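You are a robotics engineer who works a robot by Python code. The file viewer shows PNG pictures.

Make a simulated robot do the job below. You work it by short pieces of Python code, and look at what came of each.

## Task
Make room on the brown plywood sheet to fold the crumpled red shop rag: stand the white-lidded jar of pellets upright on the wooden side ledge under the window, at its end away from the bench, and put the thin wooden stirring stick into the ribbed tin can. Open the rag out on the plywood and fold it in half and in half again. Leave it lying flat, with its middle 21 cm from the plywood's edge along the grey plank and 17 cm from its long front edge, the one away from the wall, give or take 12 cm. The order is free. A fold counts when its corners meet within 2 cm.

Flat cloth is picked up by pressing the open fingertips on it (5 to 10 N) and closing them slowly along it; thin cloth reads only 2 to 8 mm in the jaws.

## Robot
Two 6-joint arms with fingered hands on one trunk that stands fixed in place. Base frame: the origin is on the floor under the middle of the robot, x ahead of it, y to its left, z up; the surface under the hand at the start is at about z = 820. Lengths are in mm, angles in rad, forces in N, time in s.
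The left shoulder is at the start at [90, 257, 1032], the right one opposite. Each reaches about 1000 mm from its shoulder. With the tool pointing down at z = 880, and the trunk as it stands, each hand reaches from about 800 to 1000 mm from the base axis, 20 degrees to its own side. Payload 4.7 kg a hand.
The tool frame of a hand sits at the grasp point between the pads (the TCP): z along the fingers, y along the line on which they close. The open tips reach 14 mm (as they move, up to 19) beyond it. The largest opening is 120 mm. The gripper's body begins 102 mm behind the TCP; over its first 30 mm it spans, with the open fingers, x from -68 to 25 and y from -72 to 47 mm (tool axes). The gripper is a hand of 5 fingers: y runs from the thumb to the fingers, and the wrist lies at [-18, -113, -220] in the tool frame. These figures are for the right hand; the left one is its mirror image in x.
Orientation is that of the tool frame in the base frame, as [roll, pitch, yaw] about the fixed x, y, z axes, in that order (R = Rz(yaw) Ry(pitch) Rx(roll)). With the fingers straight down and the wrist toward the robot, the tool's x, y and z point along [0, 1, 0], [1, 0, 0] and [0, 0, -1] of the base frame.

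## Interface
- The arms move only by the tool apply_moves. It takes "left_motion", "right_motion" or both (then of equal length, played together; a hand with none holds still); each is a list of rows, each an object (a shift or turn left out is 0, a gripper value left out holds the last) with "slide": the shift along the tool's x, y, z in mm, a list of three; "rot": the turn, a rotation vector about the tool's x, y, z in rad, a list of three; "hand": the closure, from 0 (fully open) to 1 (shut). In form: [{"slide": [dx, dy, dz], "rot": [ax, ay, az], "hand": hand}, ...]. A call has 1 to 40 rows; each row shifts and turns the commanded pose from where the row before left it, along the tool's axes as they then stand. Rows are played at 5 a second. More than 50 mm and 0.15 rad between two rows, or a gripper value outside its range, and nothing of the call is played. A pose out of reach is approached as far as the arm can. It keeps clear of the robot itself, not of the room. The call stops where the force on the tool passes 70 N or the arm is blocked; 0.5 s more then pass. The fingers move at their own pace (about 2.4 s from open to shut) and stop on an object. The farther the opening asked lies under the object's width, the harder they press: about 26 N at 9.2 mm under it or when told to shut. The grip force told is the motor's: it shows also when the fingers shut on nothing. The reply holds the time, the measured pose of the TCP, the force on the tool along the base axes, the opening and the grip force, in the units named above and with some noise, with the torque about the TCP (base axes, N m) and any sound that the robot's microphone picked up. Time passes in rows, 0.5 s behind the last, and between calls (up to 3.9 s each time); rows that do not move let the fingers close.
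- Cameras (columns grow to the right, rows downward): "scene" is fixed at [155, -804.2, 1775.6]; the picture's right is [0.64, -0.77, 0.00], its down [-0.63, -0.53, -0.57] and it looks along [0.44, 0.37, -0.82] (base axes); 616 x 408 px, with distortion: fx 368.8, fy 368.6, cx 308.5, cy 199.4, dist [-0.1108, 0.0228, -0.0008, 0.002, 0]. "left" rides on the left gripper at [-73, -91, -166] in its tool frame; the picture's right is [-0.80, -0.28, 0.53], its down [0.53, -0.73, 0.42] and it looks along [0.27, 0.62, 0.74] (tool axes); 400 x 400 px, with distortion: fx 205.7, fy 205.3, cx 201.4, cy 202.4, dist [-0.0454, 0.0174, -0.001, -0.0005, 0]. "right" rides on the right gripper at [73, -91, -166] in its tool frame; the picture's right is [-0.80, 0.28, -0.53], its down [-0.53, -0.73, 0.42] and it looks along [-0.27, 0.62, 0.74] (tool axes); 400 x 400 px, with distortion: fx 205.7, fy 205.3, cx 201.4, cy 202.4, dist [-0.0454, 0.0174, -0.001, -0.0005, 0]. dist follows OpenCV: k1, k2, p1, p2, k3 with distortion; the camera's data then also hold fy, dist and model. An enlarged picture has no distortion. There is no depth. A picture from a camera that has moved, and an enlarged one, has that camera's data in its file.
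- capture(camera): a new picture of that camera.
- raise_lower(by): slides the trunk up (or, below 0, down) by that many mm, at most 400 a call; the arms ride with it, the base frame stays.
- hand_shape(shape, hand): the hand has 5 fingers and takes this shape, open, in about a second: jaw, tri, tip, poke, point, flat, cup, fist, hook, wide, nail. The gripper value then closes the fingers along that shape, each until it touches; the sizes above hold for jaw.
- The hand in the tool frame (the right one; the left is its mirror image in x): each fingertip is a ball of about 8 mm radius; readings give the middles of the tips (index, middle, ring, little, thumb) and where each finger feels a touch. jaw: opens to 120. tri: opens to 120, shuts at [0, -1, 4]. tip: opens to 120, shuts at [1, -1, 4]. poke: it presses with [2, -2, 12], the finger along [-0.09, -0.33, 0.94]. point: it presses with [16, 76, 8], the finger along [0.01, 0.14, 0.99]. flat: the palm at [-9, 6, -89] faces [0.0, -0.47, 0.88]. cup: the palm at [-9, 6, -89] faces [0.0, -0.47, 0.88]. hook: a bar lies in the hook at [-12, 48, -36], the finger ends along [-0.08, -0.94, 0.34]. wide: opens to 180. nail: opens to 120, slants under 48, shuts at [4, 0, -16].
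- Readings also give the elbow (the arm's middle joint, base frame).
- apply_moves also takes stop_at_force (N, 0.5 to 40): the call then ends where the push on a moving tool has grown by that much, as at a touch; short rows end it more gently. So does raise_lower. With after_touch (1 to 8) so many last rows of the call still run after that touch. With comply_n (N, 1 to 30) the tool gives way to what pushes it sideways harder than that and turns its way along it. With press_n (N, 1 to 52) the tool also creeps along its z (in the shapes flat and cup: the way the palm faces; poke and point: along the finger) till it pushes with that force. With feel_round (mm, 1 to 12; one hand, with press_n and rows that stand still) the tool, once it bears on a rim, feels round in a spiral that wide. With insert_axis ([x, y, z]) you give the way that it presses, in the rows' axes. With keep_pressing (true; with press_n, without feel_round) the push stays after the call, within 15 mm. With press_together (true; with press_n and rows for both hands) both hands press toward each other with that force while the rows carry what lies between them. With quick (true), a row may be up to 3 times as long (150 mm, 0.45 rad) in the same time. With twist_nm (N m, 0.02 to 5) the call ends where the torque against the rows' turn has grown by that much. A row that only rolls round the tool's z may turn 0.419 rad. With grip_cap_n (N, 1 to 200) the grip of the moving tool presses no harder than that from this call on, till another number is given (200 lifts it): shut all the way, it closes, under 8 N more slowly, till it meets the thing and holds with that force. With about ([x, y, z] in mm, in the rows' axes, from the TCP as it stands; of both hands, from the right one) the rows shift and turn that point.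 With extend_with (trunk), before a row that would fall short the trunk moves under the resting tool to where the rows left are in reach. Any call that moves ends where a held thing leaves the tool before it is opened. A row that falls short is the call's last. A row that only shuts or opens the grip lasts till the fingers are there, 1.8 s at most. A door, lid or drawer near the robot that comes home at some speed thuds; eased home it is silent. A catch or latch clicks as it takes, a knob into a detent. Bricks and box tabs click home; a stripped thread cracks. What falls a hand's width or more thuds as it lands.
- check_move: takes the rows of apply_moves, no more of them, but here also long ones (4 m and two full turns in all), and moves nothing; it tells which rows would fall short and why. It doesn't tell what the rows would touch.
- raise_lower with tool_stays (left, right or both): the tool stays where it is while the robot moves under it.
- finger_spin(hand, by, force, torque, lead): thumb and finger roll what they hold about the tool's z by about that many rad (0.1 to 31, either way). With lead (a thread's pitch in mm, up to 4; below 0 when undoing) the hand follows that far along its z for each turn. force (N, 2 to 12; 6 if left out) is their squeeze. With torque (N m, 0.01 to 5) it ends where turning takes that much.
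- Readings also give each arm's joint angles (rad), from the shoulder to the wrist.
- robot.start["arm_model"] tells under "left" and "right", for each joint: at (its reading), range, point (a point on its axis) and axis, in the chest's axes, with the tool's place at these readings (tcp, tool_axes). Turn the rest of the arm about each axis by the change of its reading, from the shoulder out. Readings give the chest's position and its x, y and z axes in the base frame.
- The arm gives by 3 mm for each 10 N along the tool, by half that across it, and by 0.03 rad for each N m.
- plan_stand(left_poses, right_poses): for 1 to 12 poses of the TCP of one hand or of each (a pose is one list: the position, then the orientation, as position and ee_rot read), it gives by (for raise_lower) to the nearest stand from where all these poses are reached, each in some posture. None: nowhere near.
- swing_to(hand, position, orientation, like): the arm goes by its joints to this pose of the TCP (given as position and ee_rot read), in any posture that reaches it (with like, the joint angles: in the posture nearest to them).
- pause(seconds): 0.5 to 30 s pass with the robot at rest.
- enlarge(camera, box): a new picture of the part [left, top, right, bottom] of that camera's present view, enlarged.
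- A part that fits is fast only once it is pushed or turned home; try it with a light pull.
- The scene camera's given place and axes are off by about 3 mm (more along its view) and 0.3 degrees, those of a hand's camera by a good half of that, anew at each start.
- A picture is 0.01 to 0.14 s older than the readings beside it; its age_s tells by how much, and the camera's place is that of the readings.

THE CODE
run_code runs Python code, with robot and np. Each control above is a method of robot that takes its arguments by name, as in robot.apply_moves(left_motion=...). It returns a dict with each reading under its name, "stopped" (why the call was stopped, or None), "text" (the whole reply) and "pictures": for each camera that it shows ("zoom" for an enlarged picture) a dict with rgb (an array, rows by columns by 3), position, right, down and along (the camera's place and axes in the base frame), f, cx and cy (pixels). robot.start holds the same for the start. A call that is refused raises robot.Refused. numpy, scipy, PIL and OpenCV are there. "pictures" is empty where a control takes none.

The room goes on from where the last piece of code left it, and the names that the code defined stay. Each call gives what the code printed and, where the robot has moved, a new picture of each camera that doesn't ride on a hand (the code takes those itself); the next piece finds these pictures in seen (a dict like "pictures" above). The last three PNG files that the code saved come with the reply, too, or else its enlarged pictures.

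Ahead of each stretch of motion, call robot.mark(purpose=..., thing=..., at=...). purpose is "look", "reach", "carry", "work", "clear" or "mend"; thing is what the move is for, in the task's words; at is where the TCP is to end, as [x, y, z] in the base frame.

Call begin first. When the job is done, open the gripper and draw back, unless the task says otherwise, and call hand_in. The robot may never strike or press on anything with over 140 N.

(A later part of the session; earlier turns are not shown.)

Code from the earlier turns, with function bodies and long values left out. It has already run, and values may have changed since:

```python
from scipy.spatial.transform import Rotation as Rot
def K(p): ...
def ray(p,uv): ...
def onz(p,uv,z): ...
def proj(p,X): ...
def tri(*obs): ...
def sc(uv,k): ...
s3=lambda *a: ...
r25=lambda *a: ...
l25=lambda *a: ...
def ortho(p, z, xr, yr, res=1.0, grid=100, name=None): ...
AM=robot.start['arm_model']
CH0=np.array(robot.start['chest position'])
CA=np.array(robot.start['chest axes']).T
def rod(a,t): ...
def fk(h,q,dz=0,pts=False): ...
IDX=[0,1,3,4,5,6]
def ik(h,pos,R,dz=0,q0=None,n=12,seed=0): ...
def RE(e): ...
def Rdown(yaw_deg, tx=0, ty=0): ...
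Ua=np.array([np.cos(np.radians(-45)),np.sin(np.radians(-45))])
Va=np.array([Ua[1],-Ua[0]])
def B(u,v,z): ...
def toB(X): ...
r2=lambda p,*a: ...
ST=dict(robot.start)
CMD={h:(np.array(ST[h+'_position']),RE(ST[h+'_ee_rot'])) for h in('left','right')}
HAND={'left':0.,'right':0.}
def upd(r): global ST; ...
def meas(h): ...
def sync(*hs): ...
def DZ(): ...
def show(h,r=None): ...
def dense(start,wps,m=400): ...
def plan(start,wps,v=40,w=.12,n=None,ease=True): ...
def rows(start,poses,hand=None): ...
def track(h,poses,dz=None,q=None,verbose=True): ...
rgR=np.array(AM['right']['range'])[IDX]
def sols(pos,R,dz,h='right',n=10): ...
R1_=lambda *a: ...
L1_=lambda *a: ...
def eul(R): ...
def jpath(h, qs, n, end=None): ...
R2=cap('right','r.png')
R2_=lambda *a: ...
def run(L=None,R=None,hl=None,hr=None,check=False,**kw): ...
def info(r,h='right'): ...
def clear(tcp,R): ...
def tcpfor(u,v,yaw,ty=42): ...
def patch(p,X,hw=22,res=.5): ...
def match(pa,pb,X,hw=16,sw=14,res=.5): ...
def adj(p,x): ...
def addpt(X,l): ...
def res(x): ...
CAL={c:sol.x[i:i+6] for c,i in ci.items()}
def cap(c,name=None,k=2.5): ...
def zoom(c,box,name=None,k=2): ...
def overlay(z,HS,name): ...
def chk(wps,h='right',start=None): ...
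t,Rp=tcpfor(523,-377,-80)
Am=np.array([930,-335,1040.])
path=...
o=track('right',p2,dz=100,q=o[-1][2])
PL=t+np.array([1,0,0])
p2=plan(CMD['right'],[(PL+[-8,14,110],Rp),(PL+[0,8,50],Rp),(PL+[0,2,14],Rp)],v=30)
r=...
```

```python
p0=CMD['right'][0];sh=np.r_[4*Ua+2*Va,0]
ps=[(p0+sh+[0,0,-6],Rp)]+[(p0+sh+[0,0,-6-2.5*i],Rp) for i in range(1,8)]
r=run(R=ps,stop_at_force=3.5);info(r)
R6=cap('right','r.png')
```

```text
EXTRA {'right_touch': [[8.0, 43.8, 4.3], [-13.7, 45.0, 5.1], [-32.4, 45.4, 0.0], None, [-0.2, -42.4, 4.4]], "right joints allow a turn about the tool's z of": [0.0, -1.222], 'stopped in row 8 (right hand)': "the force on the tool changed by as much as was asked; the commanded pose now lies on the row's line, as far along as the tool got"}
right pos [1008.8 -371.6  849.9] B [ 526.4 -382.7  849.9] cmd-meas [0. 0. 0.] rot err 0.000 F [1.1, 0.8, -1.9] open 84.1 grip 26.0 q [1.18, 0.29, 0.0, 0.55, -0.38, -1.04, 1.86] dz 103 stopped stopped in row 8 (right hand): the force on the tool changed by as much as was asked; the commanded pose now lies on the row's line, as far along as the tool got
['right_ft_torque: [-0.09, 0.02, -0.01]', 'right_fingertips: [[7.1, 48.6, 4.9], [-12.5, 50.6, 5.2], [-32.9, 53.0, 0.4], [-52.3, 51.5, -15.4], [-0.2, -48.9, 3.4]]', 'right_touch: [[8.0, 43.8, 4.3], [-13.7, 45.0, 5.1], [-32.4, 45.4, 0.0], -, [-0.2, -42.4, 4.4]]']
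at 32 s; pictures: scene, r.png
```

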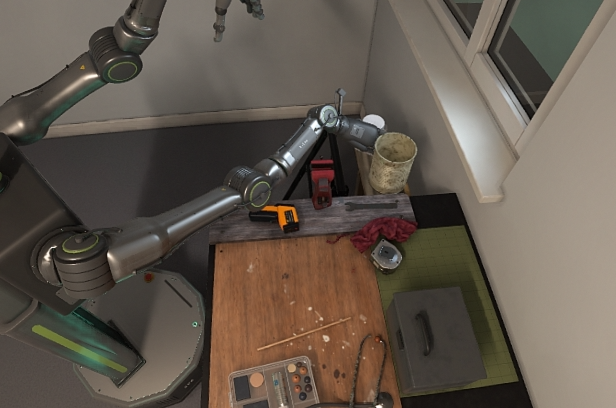

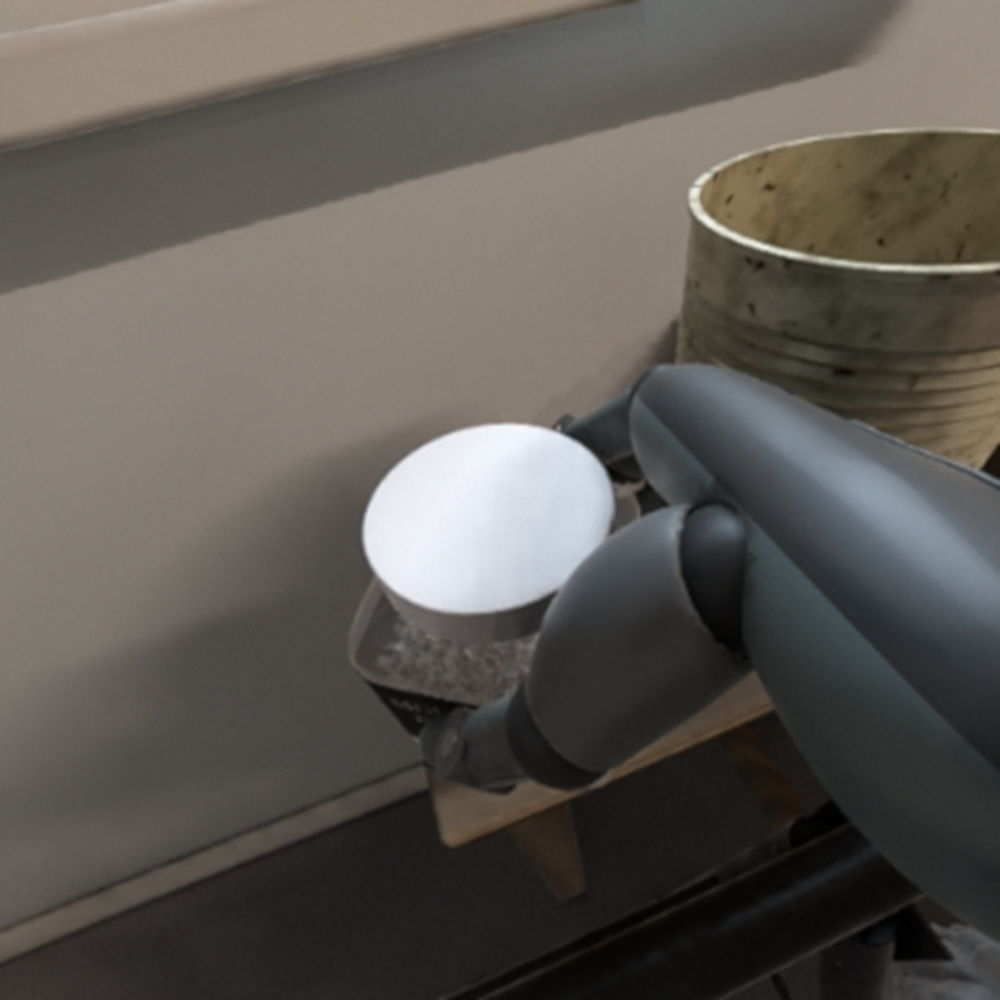

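```python
p0,Rc=CMD['right'];yv=Rc[:,1]
top=p0+[-25,12,165]
robot.mark(purpose='clear',thing='white-lidded jar of pellets',at=top.tolist())
p1=p0+[0,0,-1]
ps=[(p1,Rc),(p1,Rc),(p1,Rc),(p1-1.5*yv,Rc),(p1-3*yv,Rc),(p1-3*yv,Rc)]
r=run(R=ps,hr=[1,.15,.15,.15,.15,.15]);info(r)
R6=cap('right','r.png');zl2=zoom('left',[270,100,400,230],'z2.png',2.5)
```

```text
EXTRA {'right_touch': [[7.5, 47.9, -36.7], None, None, None, None], "right joints allow a turn about the tool's z of": [0.0, -1.222]}
right pos [1007.4 -370.1  848.6] B [ 524.3 -382.8  848.6] cmd-meas [0.9 1.5 0.3] rot err 0.006 F [-0.8, -0.9, -0.2] open 101.7 grip 0.0 q [1.18, 0.28, 0.0, 0.55, -0.38, -1.04, 1.86] dz 103 stopped None
['right_ft_torque: [0.06, 0.03, -0.01]', 'right_fingertips: [[6.7, 59.3, 4.6], [-12.3, 58.7, 3.8], [-32.9, 59.6, 0.6], [-50.1, 59.3, -18.8], [-0.1, -59.4, 3.1]]', 'right_touch: [[7.5, 47.9, -36.7], -, -, -, -]']
at 35 s; pictures: scene, r.png, z2.png
```

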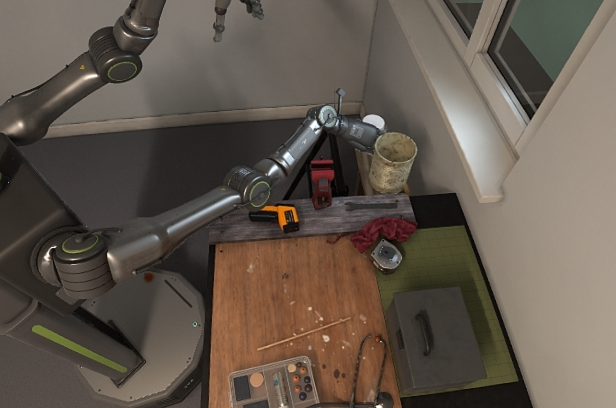

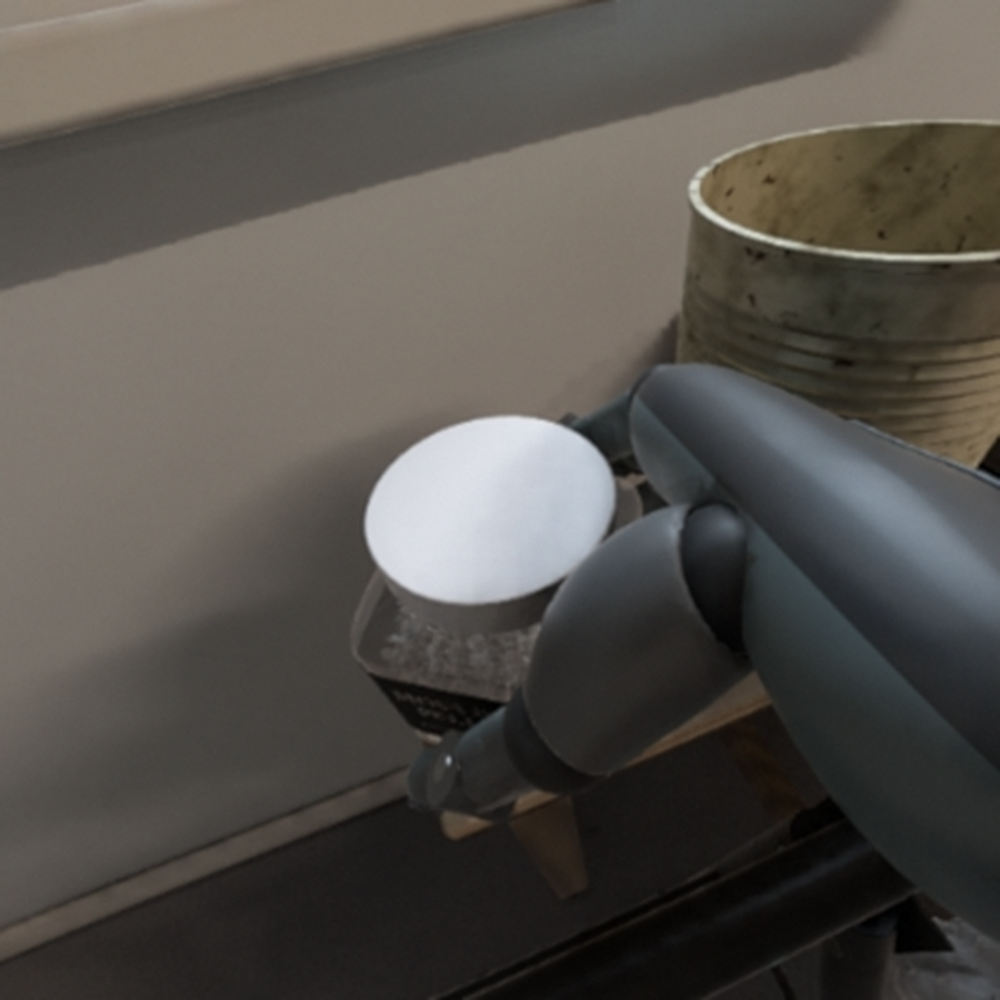

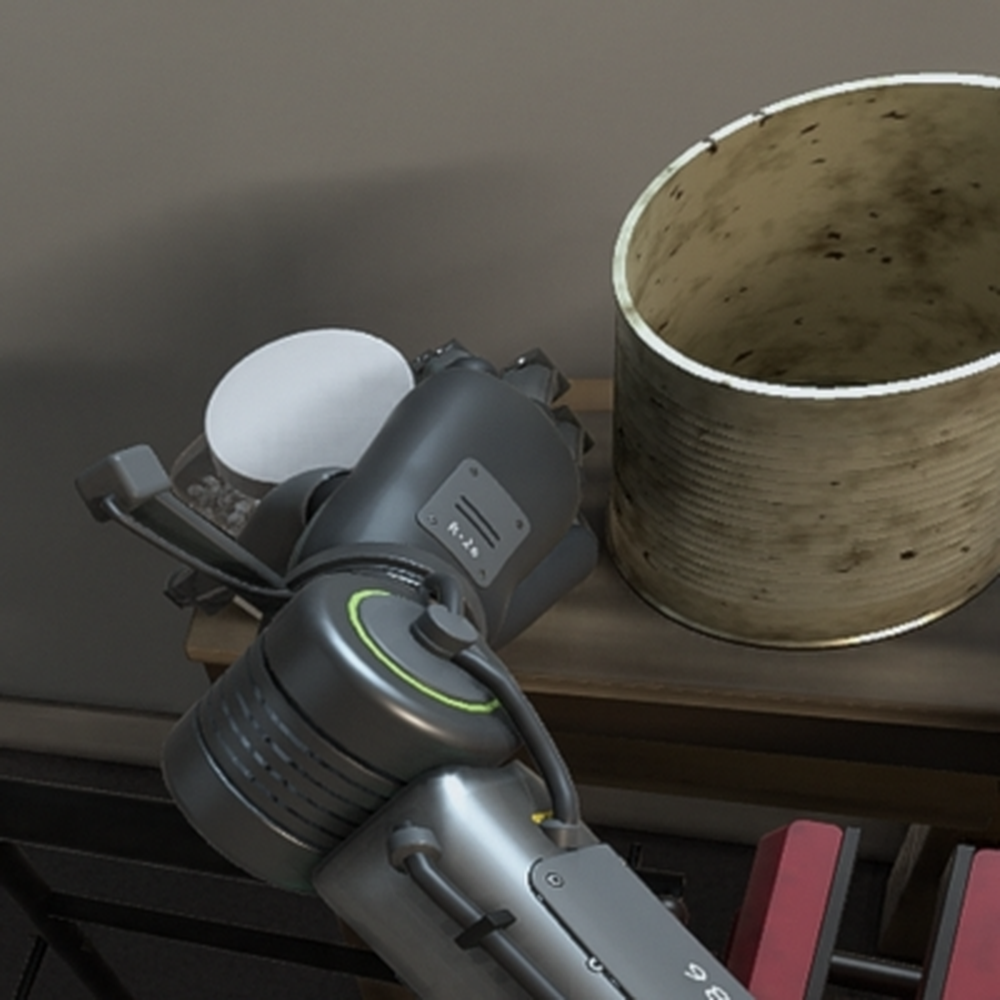

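```python
robot.mark(purpose='clear',thing='white-lidded jar of pellets',at=(meas('right')[0]+[0,0,260]).tolist())
r=upd(robot.raise_lower(by=260));CMD['right']=(CMD['right'][0]+[0,0,260],CMD['right'][1]);sync('left');show('right')
zs=zoom('scene',[325,85,425,185],'z1.png',2);zl2=zoom('left',[270,130,400,260],'z2.png',2.5)
zst=zoom('scene',[245,290,365,370],'z3.png',2)
```

```text
right pos [1009.3 -370.3 1108.3] B [ 525.8 -384.  1108.3] cmd-meas [-1.   1.7  0.6] rot err 0.006 F [-0.7, 0.6, -0.5] open 100.0 grip 0.1 q [1.18, 0.28, 0.0, 0.56, -0.38, -1.05, 1.86] dz 359 stopped None
at 39 s; pictures: scene, z1.png, z2.png, z3.png
```

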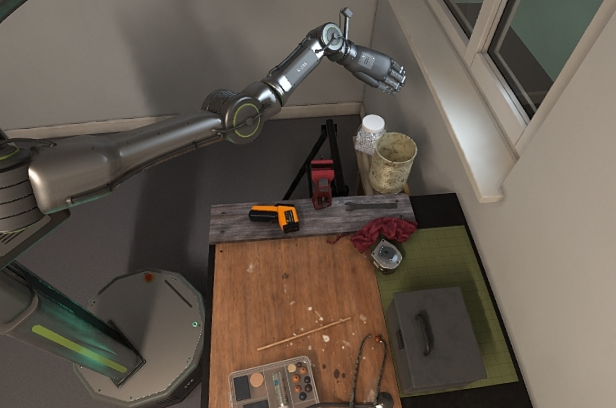

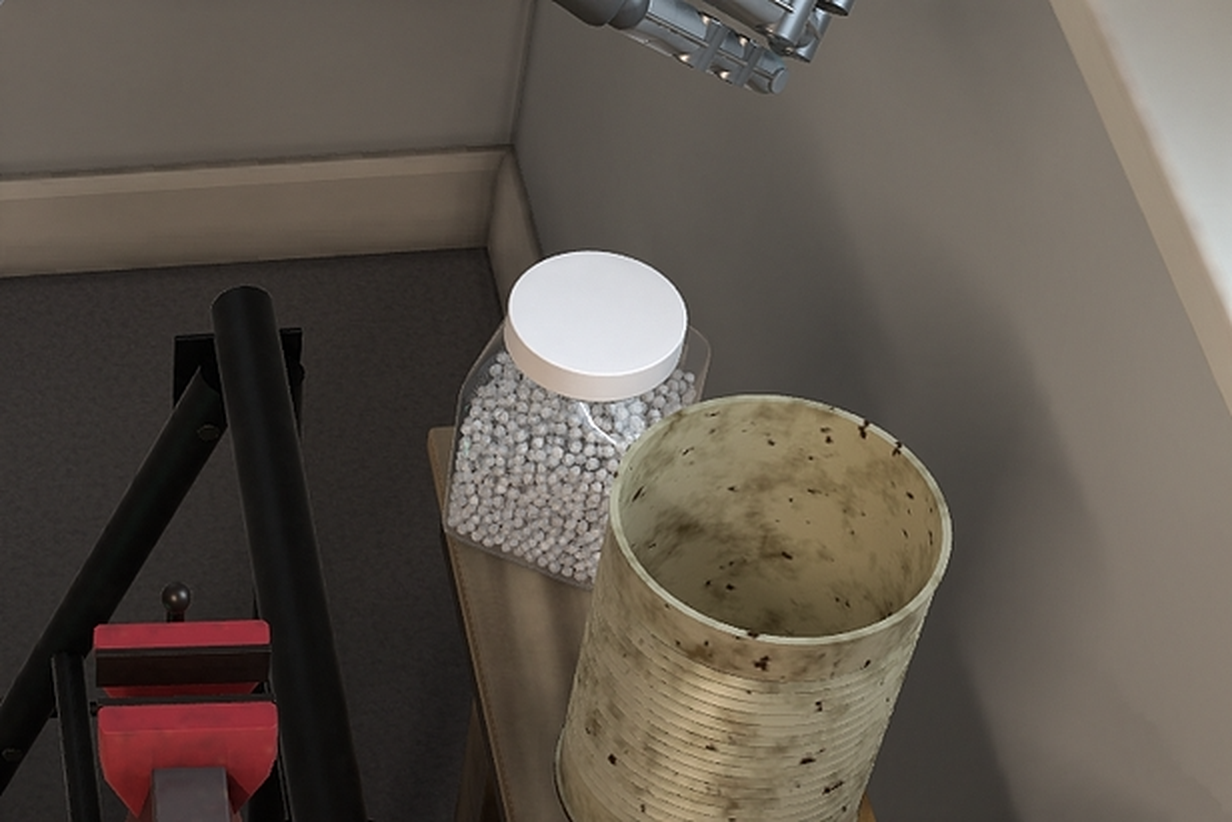

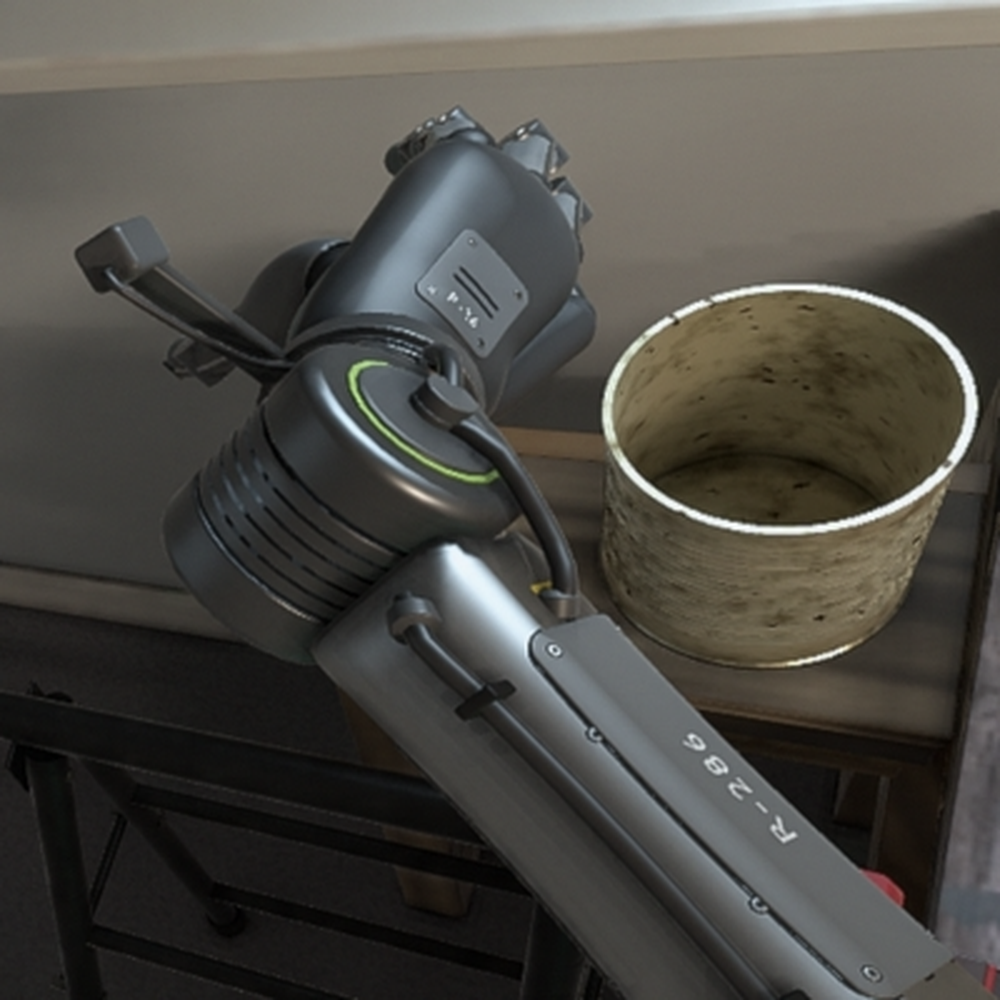

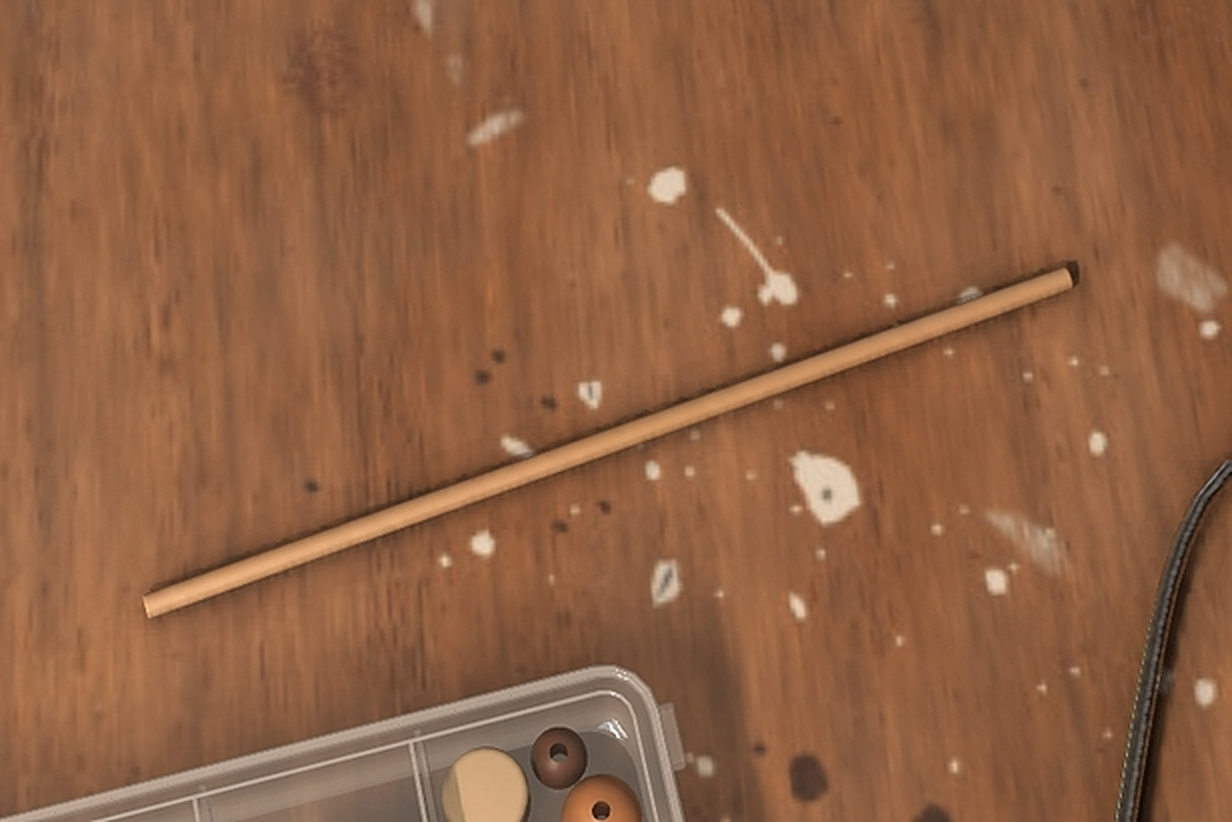

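```python
Sa=onz(zst,sc((146,605),2),823.5);Sb=onz(zst,sc((1073,275),2),823.5);Sd=(Sb-Sa)/np.linalg.norm(Sb-Sa)
print(Sa,Sb,np.linalg.norm(Sb-Sa),np.degrees(np.arctan2(Sd[1],Sd[0])),'dia',np.linalg.norm(onz(zst,sc((596,432),2),823.5)-onz(zst,sc((604,454),2),823.5)))
print('hand cam',onz(adj(R2,CAL['r']),sc((781,844),2.5),823.5),'jar lid',toB(onz(zs,sc((597,312),2),914)))
sy=np.degrees(np.arctan2(Sd[1],Sd[0]))-90
Rs=Rdown(sy);G=Sb-32*Sd
path=plan(CMD['right'],[(np.array([700,-520,1060.]),Rdown(-105,ty=20)),(np.array([480,-650,940.]),Rs),(G+[0,0,50],Rs)],v=45)
o=track('right',path[::2]);run(R=path,check=True)
Rc=Rdown(-105,ty=70)
p2=plan((G,Rs),[(G+[0,0,60],Rs),(np.array([620,-620,1100.]),Rdown(-115,ty=35)),(np.array([900,-540,1210.]),Rc),(np.array([945,-518,1030.]),Rc)],v=45)
o=track('right',p2[::2],q=o[-1][2])
```

```text
[ 233.8 -566.2  823.5] [ 450.  -695.8  823.5] 252.08061002960017 -30.948119439914244 dia 5.881031894391051
hand cam [ 448.9 -696.4  823.5] jar lid [ 522.9 -376.4  914. ]
[ 994.8 -374.7 1108.8] e0 [1.16, 0.29, 0.59, -0.38, -1.09, 1.85] mg0.56 el [ 495. -299. 1238.] wr [ 821. -287. 1263.]
[ 927.9 -405.3 1104.8] e0 [0.99, 0.31, 0.99, -0.34, -1.41, 1.76] mg0.59 el [ 464. -331. 1175.] wr [ 776. -304. 1273.]
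[ 852.5 -441.5 1094.4] e0 [0.87, 0.36, 1.26, -0.33, -1.68, 1.72] mg0.33 el [ 433. -362. 1136.] wr [ 728. -326. 1276.]
[ 778.4 -478.7 1079.4] e0 [0.76, 0.41, 1.44, -0.32, -1.89, 1.7] mg0.12 el [ 402. -395. 1109.] wr [ 684. -353. 1272.]
[ 705.5 -517.  1061.4] e14 [0.65, 0.48, 1.56, -0.29, -2.01, 1.71] mg0.00 el [ 365. -431. 1088.] wr [ 645. -387. 1252.]
[ 635.4 -557.  1037.4] e47 [0.51, 0.59, 1.62, -0.14, -2.01, 1.77] mg0.00 el [ 310. -484. 1074.] wr [ 602. -444. 1217.]
[ 569.7 -597.2 1003.4] e60 [0.36, 0.73, 1.67, 0.09, -2.01, 1.88] mg0.00 el [ 245. -542. 1080.] wr [ 552. -508. 1190.]
[ 507.1 -634.8  961.3] e56 [0.23, 0.84, 1.66, 0.28, -2.01, 1.98] mg0.00 el [ 190. -580. 1093.] wr [ 509. -559. 1162.]
[ 449.6 -665.9  908.7] e31 [0.12, 0.85, 1.65, 0.3, -2.01, 2.01] mg0.00 el [ 150. -586. 1086.] wr [ 476. -579. 1120.]
[ 422.6 -679.4  873.5] e9 [0.08, 0.82, 1.64, 0.25, -2.01, 2.01] mg0.00 el [ 134. -578. 1073.] wr [ 461. -578. 1091.]
right hand would fall short: row 9, 10, 11, 12, 13, 14 (row 9: joint 5 at its end (1 is at the shoulder); short by 26.0 mm and 0.052 rad; the last pose is in reach with the trunk moved by 50.0 mm; with extend_with the robot looks for a place from which the rows are in reach)
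[ 422.6 -679.4  838.8] e0 [0.09, 0.76, 1.57, 0.18, -1.97, 1.99] mg0.04 el [ 138. -559. 1055.] wr [ 466. -573. 1059.]
[ 427.7 -677.8  915. ] e16 [0.05, 0.9, 1.76, 0.34, -2.01, 2.1] mg0.00 el [ 120. -602. 1098.] wr [ 445. -574. 1130.]
[ 473.8 -663.8  987.4] e25 [0.09, 0.97, 1.9, 0.35, -2.01, 2.2] mg0.00 el [ 134. -619. 1124.] wr [ 447. -550. 1192.]
[ 537.7 -644.5 1044.1] e31 [0.22, 0.92, 1.91, 0.21, -2.01, 2.17] mg0.00 el [ 181. -602. 1117.] wr [ 478. -520. 1228.]
[ 607.9 -623.6 1092.3] e22 [0.39, 0.78, 1.86, -0.06, -2.01, 2.06] mg0.00 el [ 252. -554. 1096.] wr [ 528. -475. 1253.]
[ 682.3 -602.6 1133.5] e0 [0.54, 0.67, 1.78, -0.24, -1.96, 2.01] mg0.05 el [ 315. -508. 1099.] wr [ 576. -436. 1284.]
[ 760.3 -581.5 1167.6] e0 [0.67, 0.58, 1.63, -0.37, -1.77, 2.03] mg0.23 el [ 363. -466. 1110.] wr [ 629. -413. 1294.]
[ 840.2 -559.4 1196.3] e0 [0.78, 0.5, 1.42, -0.48, -1.54, 2.12] mg0.47 el [ 403. -426. 1129.] wr [ 685. -391. 1293.]
[ 910.9 -535.4 1203.4] e0 [0.86, 0.42, 1.18, -0.64, -1.25, 2.3] mg0.70 el [ 430. -388. 1143.] wr [ 734. -371. 1262.]
[ 937.6 -523.7 1121.5] e0 [0.88, 0.35, 0.91, -0.78, -1.08, 2.51] mg0.50 el [ 436. -359. 1139.] wr [ 761. -359. 1180.]
[ 944.8 -518.7 1045.3] e0 [0.9, 0.31, 0.64, -0.94, -0.94, 2.75] mg0.25 el [ 443. -339. 1143.] wr [ 768. -354. 1104.]
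at 39 s; pictures: scene
```

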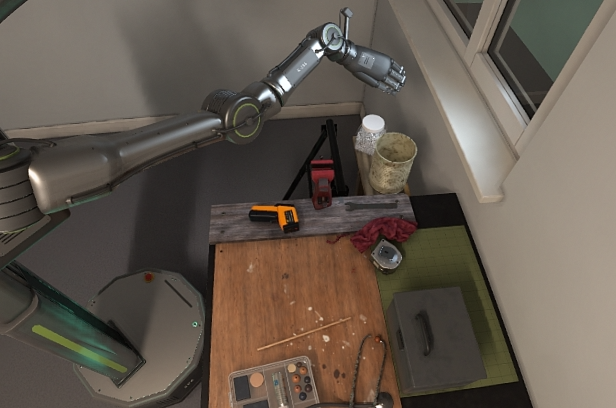

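```python
m_=AM['right'];AX=[np.array(a)/max(np.linalg.norm(a),1e-9) for a in m_['axis']];PT=[np.array(a) for a in m_['point']];AT=m_['at'];TA=np.array(m_['tool_axes']).T
WT=np.array([-17.8,-113.4,-220.3])
def armfk(x):
    p=PT[5];R=np.eye(3)
    for j,i in((2,3),(1,1),(0,0)):
        Ri=rod(AX[i],x[j]-AT[i]);p=Ri@(p-PT[i])+PT[i];R=Ri@R
    return p,R
def fik(pos,R,dz,qprev=None):
    w=CA.T@(pos+R@WT-CH0-[0,0,dz]);x=np.array([0.2,.7,1.6]) if qprev is None else np.array(qprev)[[0,1,3]].astype(float)
    for it in range(25):
        p,Ra=armfk(x);e=w-p
        if np.linalg.norm(e)<.05:break
        Jm=np.stack([(armfk(x+d*1e-5)[0]-p)/1e-5 for d in np.eye(3)],1)
        dx=np.linalg.solve(Jm.T@Jm+25*np.eye(3),Jm.T@e);x=x+dx*min(1,.4/np.abs(dx).max());x[1]=min(x[1],1.9);x[2]=np.clip(x[2],.18,2.6)
    err=np.linalg.norm(w-armfk(x)[0]);Ra=armfk(x)[1]
    M=Ra.T@CA.T@R@TA.T  # = R4 R5 R6
    a,b,c=AX[4],AX[5],AX[6];t=M@c
    c0=rod(b,-AT[5])@c
    ang=np.arccos(np.clip(t@a*np.sign(c0@a),-1,1));best=None
    for q5 in(-ang,ang):
        u=rod(b,q5-AT[5])@c;up=u-a*(u@a);tp=t-a*(t@a);d4=np.arctan2(a@np.cross(up,tp),up@tp)
        Mr=(rod(a,d4)@rod(b,q5-AT[5])).T@M;d6=Rot.from_matrix(Mr).as_rotvec()@c
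        wr=lambda z:(z+np.pi)%(2*np.pi)-np.pi
        q=np.array([x[0],x[1],0,x[2],wr(d4+AT[4]),q5,wr(d6+AT[6])])
        if qprev is None: return err,q
        d=np.abs(q-qprev).max()
        if best is None or d<best[0]:best=(d,q)
    return err,best[1]
def margin(q): return min(np.minimum(q[IDX]-rgR[:,0],rgR[:,1]-q[IDX]).min(),(1.75-q[1]),q[3]-.25)
print(fik(*meas('right'),DZ()),ST['right_joint angles'])
yaws=list(range(-150,181,15))
for dz in(360,450):
  print('dz',dz,'yaws',yaws)
  for nm,X in [('stick',G)]+[((u,v),B(u,v,830)) for u in(30,170,320) for v in(40,190,330)]:
    s=''
    for yw in yaws:
        e,q=fik(X,Rdown(yw),dz);m=margin(q)
        s+=('  . ' if e>1 or m<0 else ' %2d%s'%(min(m*10,9),'s' if abs(q[5])<.25 else ' '))
    print('%-11s'%str(nm),s)
print('           ',''.join('%4d'%y for y in yaws))
```

```text
(np.float64(0.012844552717859881), array([ 1.2,  0.3,  0. ,  0.4, -0.4, -1. ,  1.9])) [1.176, 0.283, 0.0, 0.564, -0.382, -1.049, 1.859]
dz 360 yaws [-150, -135, -120, -105, -90, -75, -60, -45, -30, -15, 0, 15, 30, 45, 60, 75, 90, 105, 120, 135, 150, 165, 180]
stick         .   .   0   2   3   5   7   7   7   7   7   6   6   7   6   4   3   1   0   .   .   .   . 
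(30, 40)      .   .   .   0   1   1   1   1   1   1   1   2   2   3   3   4   3   1   .   .   .   .   . 
(30, 190)     .   .   .   .   1   1   1   1   1   1   1   2   3   3   4   4   4   4   1   .   .   .   . 
(30, 330)     .   .   .   0   1   1   1   1   1   1   1   1   1   2   3   3   4   5   4   2   1   .   . 
(170, 40)     .   .   .   .   0   1   3   4   4   4   4   5   5   6   7   5   3   1   0   .   .   .   . 
(170, 190)    .   .   .   .   0   2   3   3   3   4   4   5   6   6   7   7   5   3   1   .   .   .   . 
(170, 330)    .   .   0   1   3   3   3   4   3   3   3   3   4   5   5   5   6   4   2   1   0   .   . 
(320, 40)     .   .   .   0   1   3   4   6   7   8   8   9   9   8   6   4   3   1   0   .   .   .   . 
(320, 190)    .   .   .   1   2   4   6   7   7   7   7   7   7   7   7   5   3   1   0   .   .   .   . 
(320, 330)    .   0   1   3   4   7   7   6   6   6   5   5   6   6   6   4   2   1   0   0   .   .   . 
dz 450 yaws [-150, -135, -120, -105, -90, -75, -60, -45, -30, -15, 0, 15, 30, 45, 60, 75, 90, 105, 120, 135, 150, 165, 180]
stick         1   2   3   4   5   7   9   9   9   9   8   8   7   6   4   2   .   .   .   .   .   1   1 
(30, 40)      .   .   0   1   1   1   1   2   3   4   4   4   5   5   6   5   4   2   0   .   .   .   . 
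(30, 190)     .   .   0   2   4   3   3   3   3   4   4   4   5   5   6   6   5   3   2   0   .   .   . 
(30, 330)     .   0   1   3   4   4   3   3   2   2   2   3   3   4   4   5   5   5   4   2   1   .   . 
(170, 40)     .   .   .   1   2   4   5   5   6   6   6   7   8   8   7   6   4   2   1   0   .   .   . 
(170, 190)    .   .   0   1   3   5   5   5   5   6   6   7   7   8   8   7   5   3   1   0   .   .   . 
(170, 330)    0   0   2   3   5   6   5   5   5   5   5   5   6   6   7   7   5   4   2   1   0   .   . 
(320, 40)     1   1   1   2   4   5   6   8   8   9   9   9   9   8   6   5   2   .   .   .   .   .   . 
(320, 190)    0   1   2   3   4   6   8   9   9   9   9   9   9   7   6   4   3   1   .   .   .   0   0 
(320, 330)    1   2   3   5   6   8   8   8   8   8   8   7   7   5   3   0   .   .   .   .   0   1   1 
            -150-135-120-105 -90 -75 -60 -45 -30 -15   0  15  30  45  60  75  90 105 120 135 150 165 180
at 39 s; pictures: none, as the robot has not moved
```

```python
def trk(poses,dz=None,q=None,step=1,verbose=True):
    dz=DZ() if dz is None else dz;q=np.array(ST['right_joint angles'] if q is None else q);mn=9
    for i,(p,R) in enumerate(poses):
        e,q2=fik(p,R,dz,q);m=margin(q2);j=np.abs(q2-q).max();q=q2;mn=min(mn,m if e<1 else -1)
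        if verbose and (i%step==0 or i==len(poses)-1): print(p,'e%.0f mg%.2f jump%.2f'%(e,m,j),q[IDX].round(2).tolist(),'el',fk('right',q,dz,pts=True)[3].round())
    return q,mn
robot.mark(purpose='reach',thing='thin wooden stirring stick',at=G.tolist())
r=upd(robot.raise_lower(by=62));sync()
r=upd(robot.hand_shape(shape='nail',hand='right'));sync();info(r);show('right');HAND['right']=0
path=plan(CMD['right'],[(np.array([720,-520,1060.]),Rdown(-88,ty=30)),(np.array([500,-635,940.]),Rdown(-108,ty=10)),(G+[0,0,50],Rs)],v=45)
q,mn=trk(path,step=2);run(R=path,check=True)
Rc=Rdown(-82,ty=72)
p2=plan((G,Rs),[(G+[0,0,40],Rs),(np.array([500,-650,980.]),Rdown(-108,ty=14)),(np.array([680,-590,1130.]),Rdown(-92,ty=42)),(np.array([930,-515,1210.]),Rc),(np.array([945,-505,1030.]),Rc)],v=45)
_=trk(p2,q=q,step=2)
```

```text
['right_ft_torque: [0.01, -0.01, -0.02]', 'right_fingertips: [[-0.1, 63.9, 3.7], [-9.7, -3.3, -53.2], [-30.3, -8.1, -64.3], [-44.3, -11.1, -66.6], [0.7, -68.8, 1.9]]']
right pos [1009.4 -369.4 1169.9] B [ 525.2 -384.7 1169.9] cmd-meas [0. 0. 0.] rot err 0.000 F [-0.7, -0.4, 0.1] open 111.8 grip 0.1 q [1.18, 0.28, 0.0, 0.56, -0.38, -1.04, 1.86] dz 424 stopped None
[ 996.6 -376.  1166.1] e0 mg0.33 jump0.02 [1.15, 0.29, 0.58, -0.37, -1.06, 1.85] el [ 494. -300. 1300.]
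[ 933.1 -409.  1145.5] e0 mg0.71 jump0.20 [0.94, 0.32, 1.0, -0.32, -1.3, 1.75] el [ 451. -340. 1221.]
[ 861.3 -446.4 1119.4] e0 mg0.55 jump0.13 [0.76, 0.37, 1.29, -0.27, -1.46, 1.69] el [ 403. -377. 1167.]
[ 790.2 -483.4 1090.7] e0 mg0.43 jump0.10 [0.61, 0.43, 1.5, -0.23, -1.57, 1.68] el [ 351. -414. 1131.]
[ 719.8 -520.1 1059.9] e0 mg0.36 jump0.07 [0.46, 0.49, 1.65, -0.17, -1.65, 1.69] el [ 295. -452. 1107.]
[ 650.1 -556.1 1027. ] e0 mg0.24 jump0.06 [0.36, 0.56, 1.72, -0.12, -1.77, 1.74] el [ 252. -481. 1100.]
[ 581.6 -591.5  991. ] e0 mg0.15 jump0.05 [0.25, 0.62, 1.75, -0.07, -1.85, 1.8] el [ 209. -507. 1098.]
[ 515.4 -626.5  950.5] e0 mg0.12 jump0.05 [0.16, 0.67, 1.73, -0.01, -1.89, 1.86] el [ 168. -528. 1100.]
[ 454.  -661.   902.9] e0 mg0.10 jump0.07 [0.1, 0.7, 1.61, 0.08, -1.91, 1.95] el [ 145. -542. 1105.]
[ 422.6 -679.4  873.5] e0 mg0.11 jump0.04 [0.09, 0.71, 1.5, 0.13, -1.9, 1.98] el [ 139. -545. 1108.]
every row is in reach
[ 422.6 -679.4  838.4] e0 mg0.19 jump0.09 [0.1, 0.67, 1.41, 0.08, -1.82, 1.98] el [ 143. -530. 1095.]
[ 438.3 -673.3  909. ] e0 mg0.11 jump0.14 [0.06, 0.75, 1.64, 0.13, -1.9, 1.98] el [ 127. -556. 1115.]
[ 492.2 -652.8  971.3] e0 mg0.10 jump0.06 [0.11, 0.76, 1.78, 0.09, -1.91, 1.95] el [ 146. -560. 1122.]
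[ 548.6 -633.  1031.8] e0 mg0.14 jump0.04 [0.17, 0.78, 1.87, 0.08, -1.86, 1.95] el [ 169. -564. 1133.]
[ 610.6 -612.4 1086.1] e0 mg0.23 jump0.05 [0.25, 0.77, 1.89, 0.05, -1.77, 1.94] el [ 201. -559. 1139.]
[ 679.8 -590.1 1129.9] e0 mg0.40 jump0.09 [0.34, 0.73, 1.85, -0.02, -1.61, 1.93] el [ 237. -541. 1139.]
[ 755.9 -567.3 1160.4] e0 mg0.56 jump0.08 [0.46, 0.65, 1.71, -0.09, -1.45, 1.93] el [ 286. -508. 1141.]
[ 834.  -544.9 1185.4] e0 mg0.76 jump0.11 [0.58, 0.57, 1.52, -0.16, -1.25, 1.96] el [ 336. -472. 1153.]
[ 912.4 -521.6 1206.7] e0 mg0.91 jump0.16 [0.71, 0.51, 1.27, -0.26, -0.96, 2.06] el [ 381. -437. 1173.]
[ 940.1 -508.4 1161.6] e0 mg0.77 jump0.10 [0.72, 0.45, 1.07, -0.42, -0.71, 2.23] el [ 387. -412. 1166.]
[ 944.4 -505.4 1076.8] e0 mg0.50 jump0.16 [0.73, 0.39, 0.82, -0.69, -0.52, 2.5] el [ 391. -390. 1159.]
[ 945. -505. 1030.] e0 mg0.19 jump0.13 [0.76, 0.37, 0.61, -0.99, -0.42, 2.81] el [ 404. -376. 1168.]
at 42 s; pictures: scene
```

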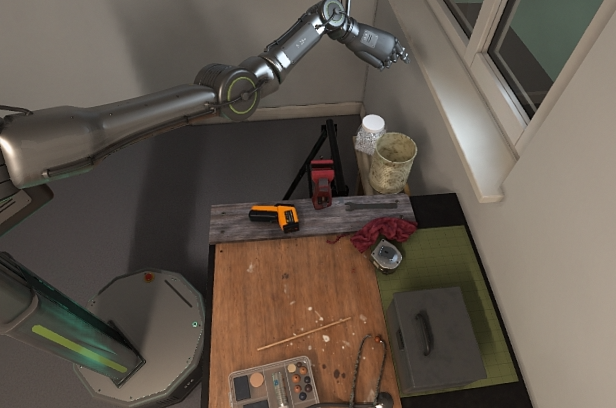

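```python
path=plan(CMD['right'],[(np.array([720,-520,1060.]),Rdown(-88,ty=30)),(np.array([500,-635,930.]),Rdown(-108,ty=10)),(G+[0,0,25],Rs)],v=45)
r=run(R=path,hr=0.85);info(r)
R7=cap('right','r.png');zs=zoom('scene',[290,270,390,350],'z1.png',2)
```

```text
EXTRA {"right joints allow a turn about the tool's z of": [0.524, -4.538]}
right pos [ 422.4 -682.4  850. ] B [331.5 251.7 850. ] cmd-meas [ 0.2  3.  -1.5] rot err 0.006 F [-1.0, -0.7, -0.5] open 17.2 grip 0.0 q [0.08, 0.69, 0.0, 1.46, 0.1, -1.85, 1.98] dz 425 stopped None
['right_ft_torque: [-0.01, 0.0, -0.02]', 'right_fingertips: [[3.6, 17.0, -14.5], [-9.7, -4.9, -55.7], [-30.7, -7.4, -66.1], [-43.7, -10.2, -73.0], [2.7, -19.1, -17.1]]']
at 49 s; pictures: scene, r.png, z1.png
```

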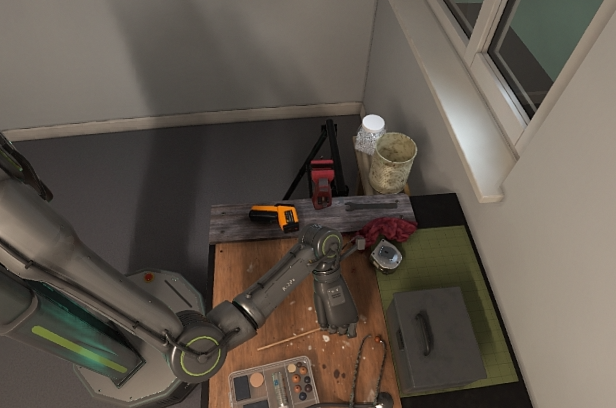

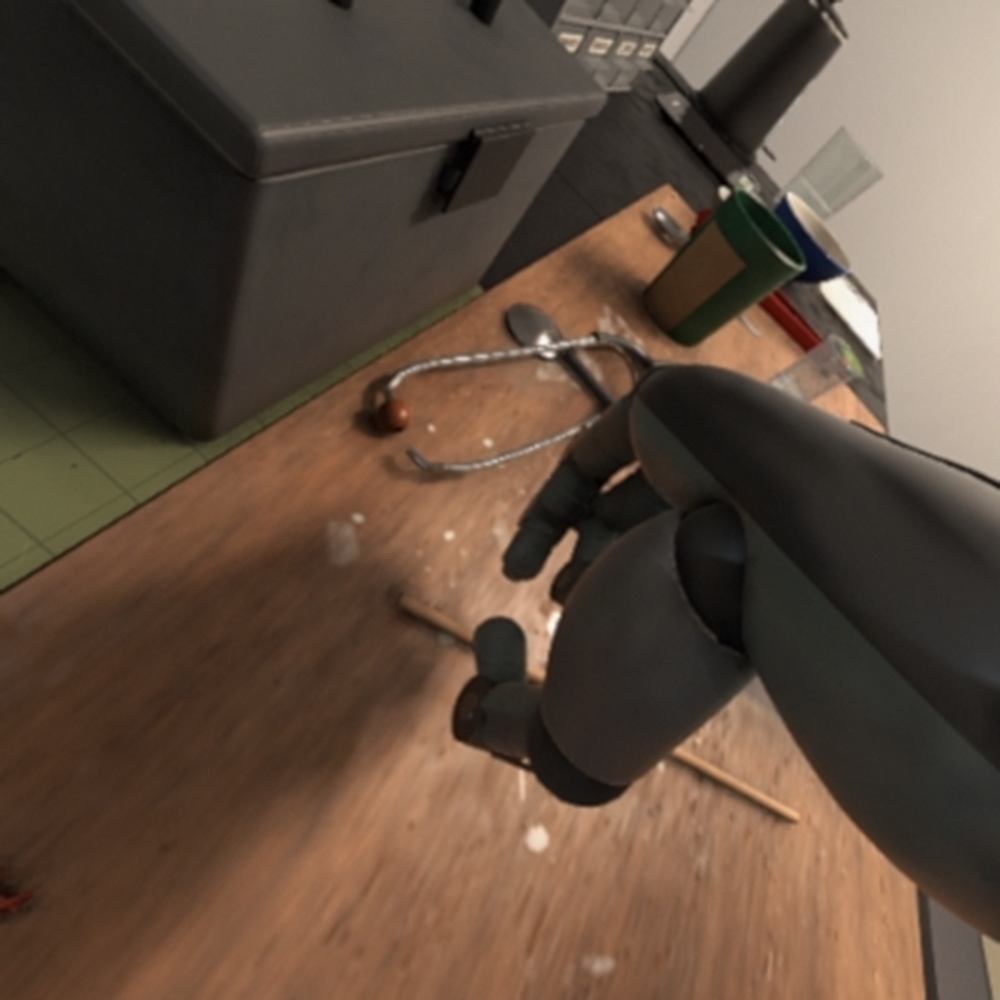

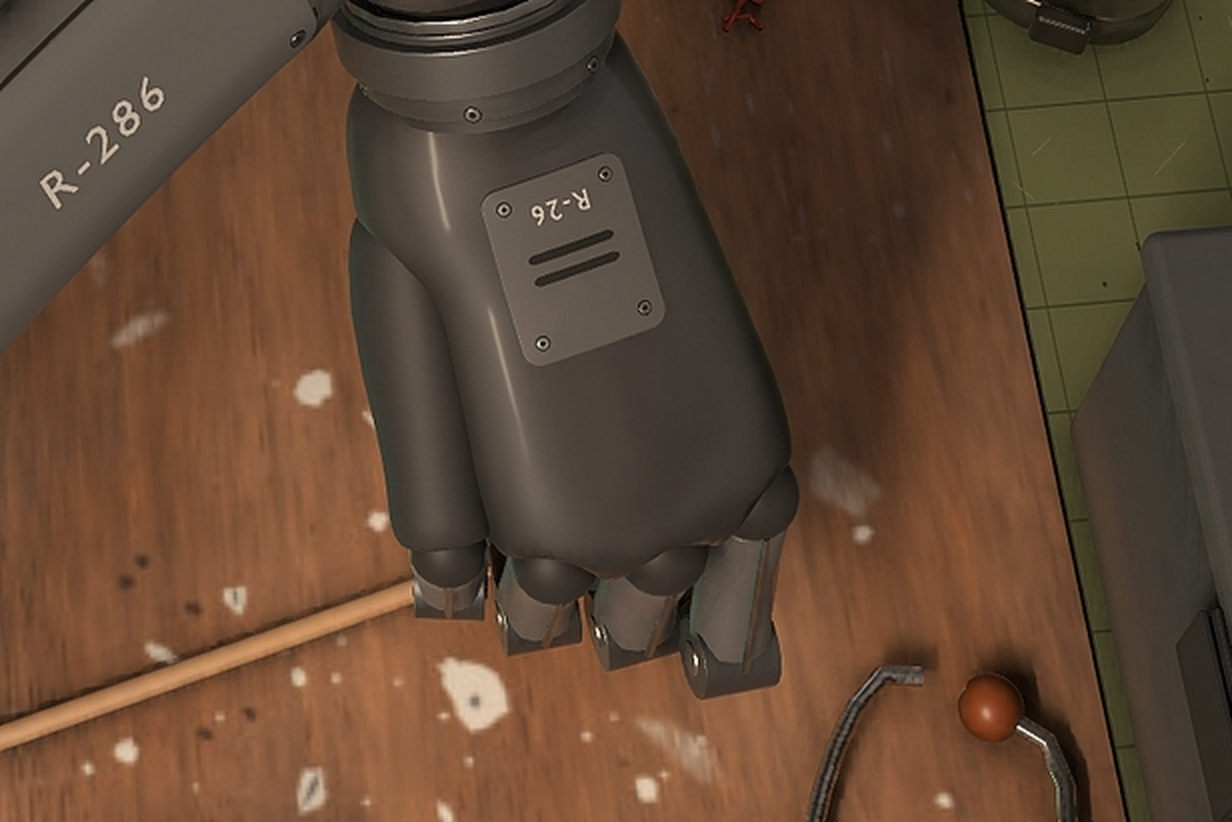

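```python
a=onz(R7,sc((402,603),2.5),823.2);b=onz(R7,sc((797,818),2.5),823.2);c=onz(R7,sc((468,636),2.5),823.2);print(a,b,c,Sb,Sa)
d=(a-b)/np.linalg.norm(a-b);Gm=(a+Sb)/2-28*Sd;print(Gm, 'side',(a-Sb)@Rs[:,1],(c-Sb)@Rs[:,1])
tcp=Gm-Rs@[3.2,-1,0];tcp[2]=817.5
sync('right')
r=run(R=plan(CMD['right'],[(tcp+[0,0,12],Rs),(tcp,Rs)],v=12,ease=False));info(r)
R7=cap('right','r.png');zoom('right',[150,190,270,310],'z1.png',2);
```

```text
[ 449.7 -694.1  823.2] [ 230.6 -565.8  823.2] [ 421.4 -679.1  823.2] [ 450.  -695.8  823.5] [ 233.8 -566.2  823.5]
[ 425.9 -680.6  823.4] side -1.336070513346244 0.40782635097306846
EXTRA {"right joints allow a turn about the tool's z of": [1.396, -4.363]}
right pos [ 422.8 -677.8  818.7] B [328.5 248.2 818.7] cmd-meas [-0.2 -2.  -1.2] rot err 0.005 F [0.4, -0.2, 0.8] open 17.2 grip 0.0 q [0.09, 0.64, 0.0, 1.38, 0.05, -1.78, 1.98] dz 425 stopped None
['right_ft_torque: [0.01, 0.03, -0.01]', 'right_fingertips: [[3.6, 17.0, -14.5], [-9.7, -4.9, -55.7], [-30.7, -7.4, -66.1], [-43.7, -10.2, -73.0], [2.7, -19.1, -17.1]]']
at 50 s; pictures: scene, r.png, z1.png
```

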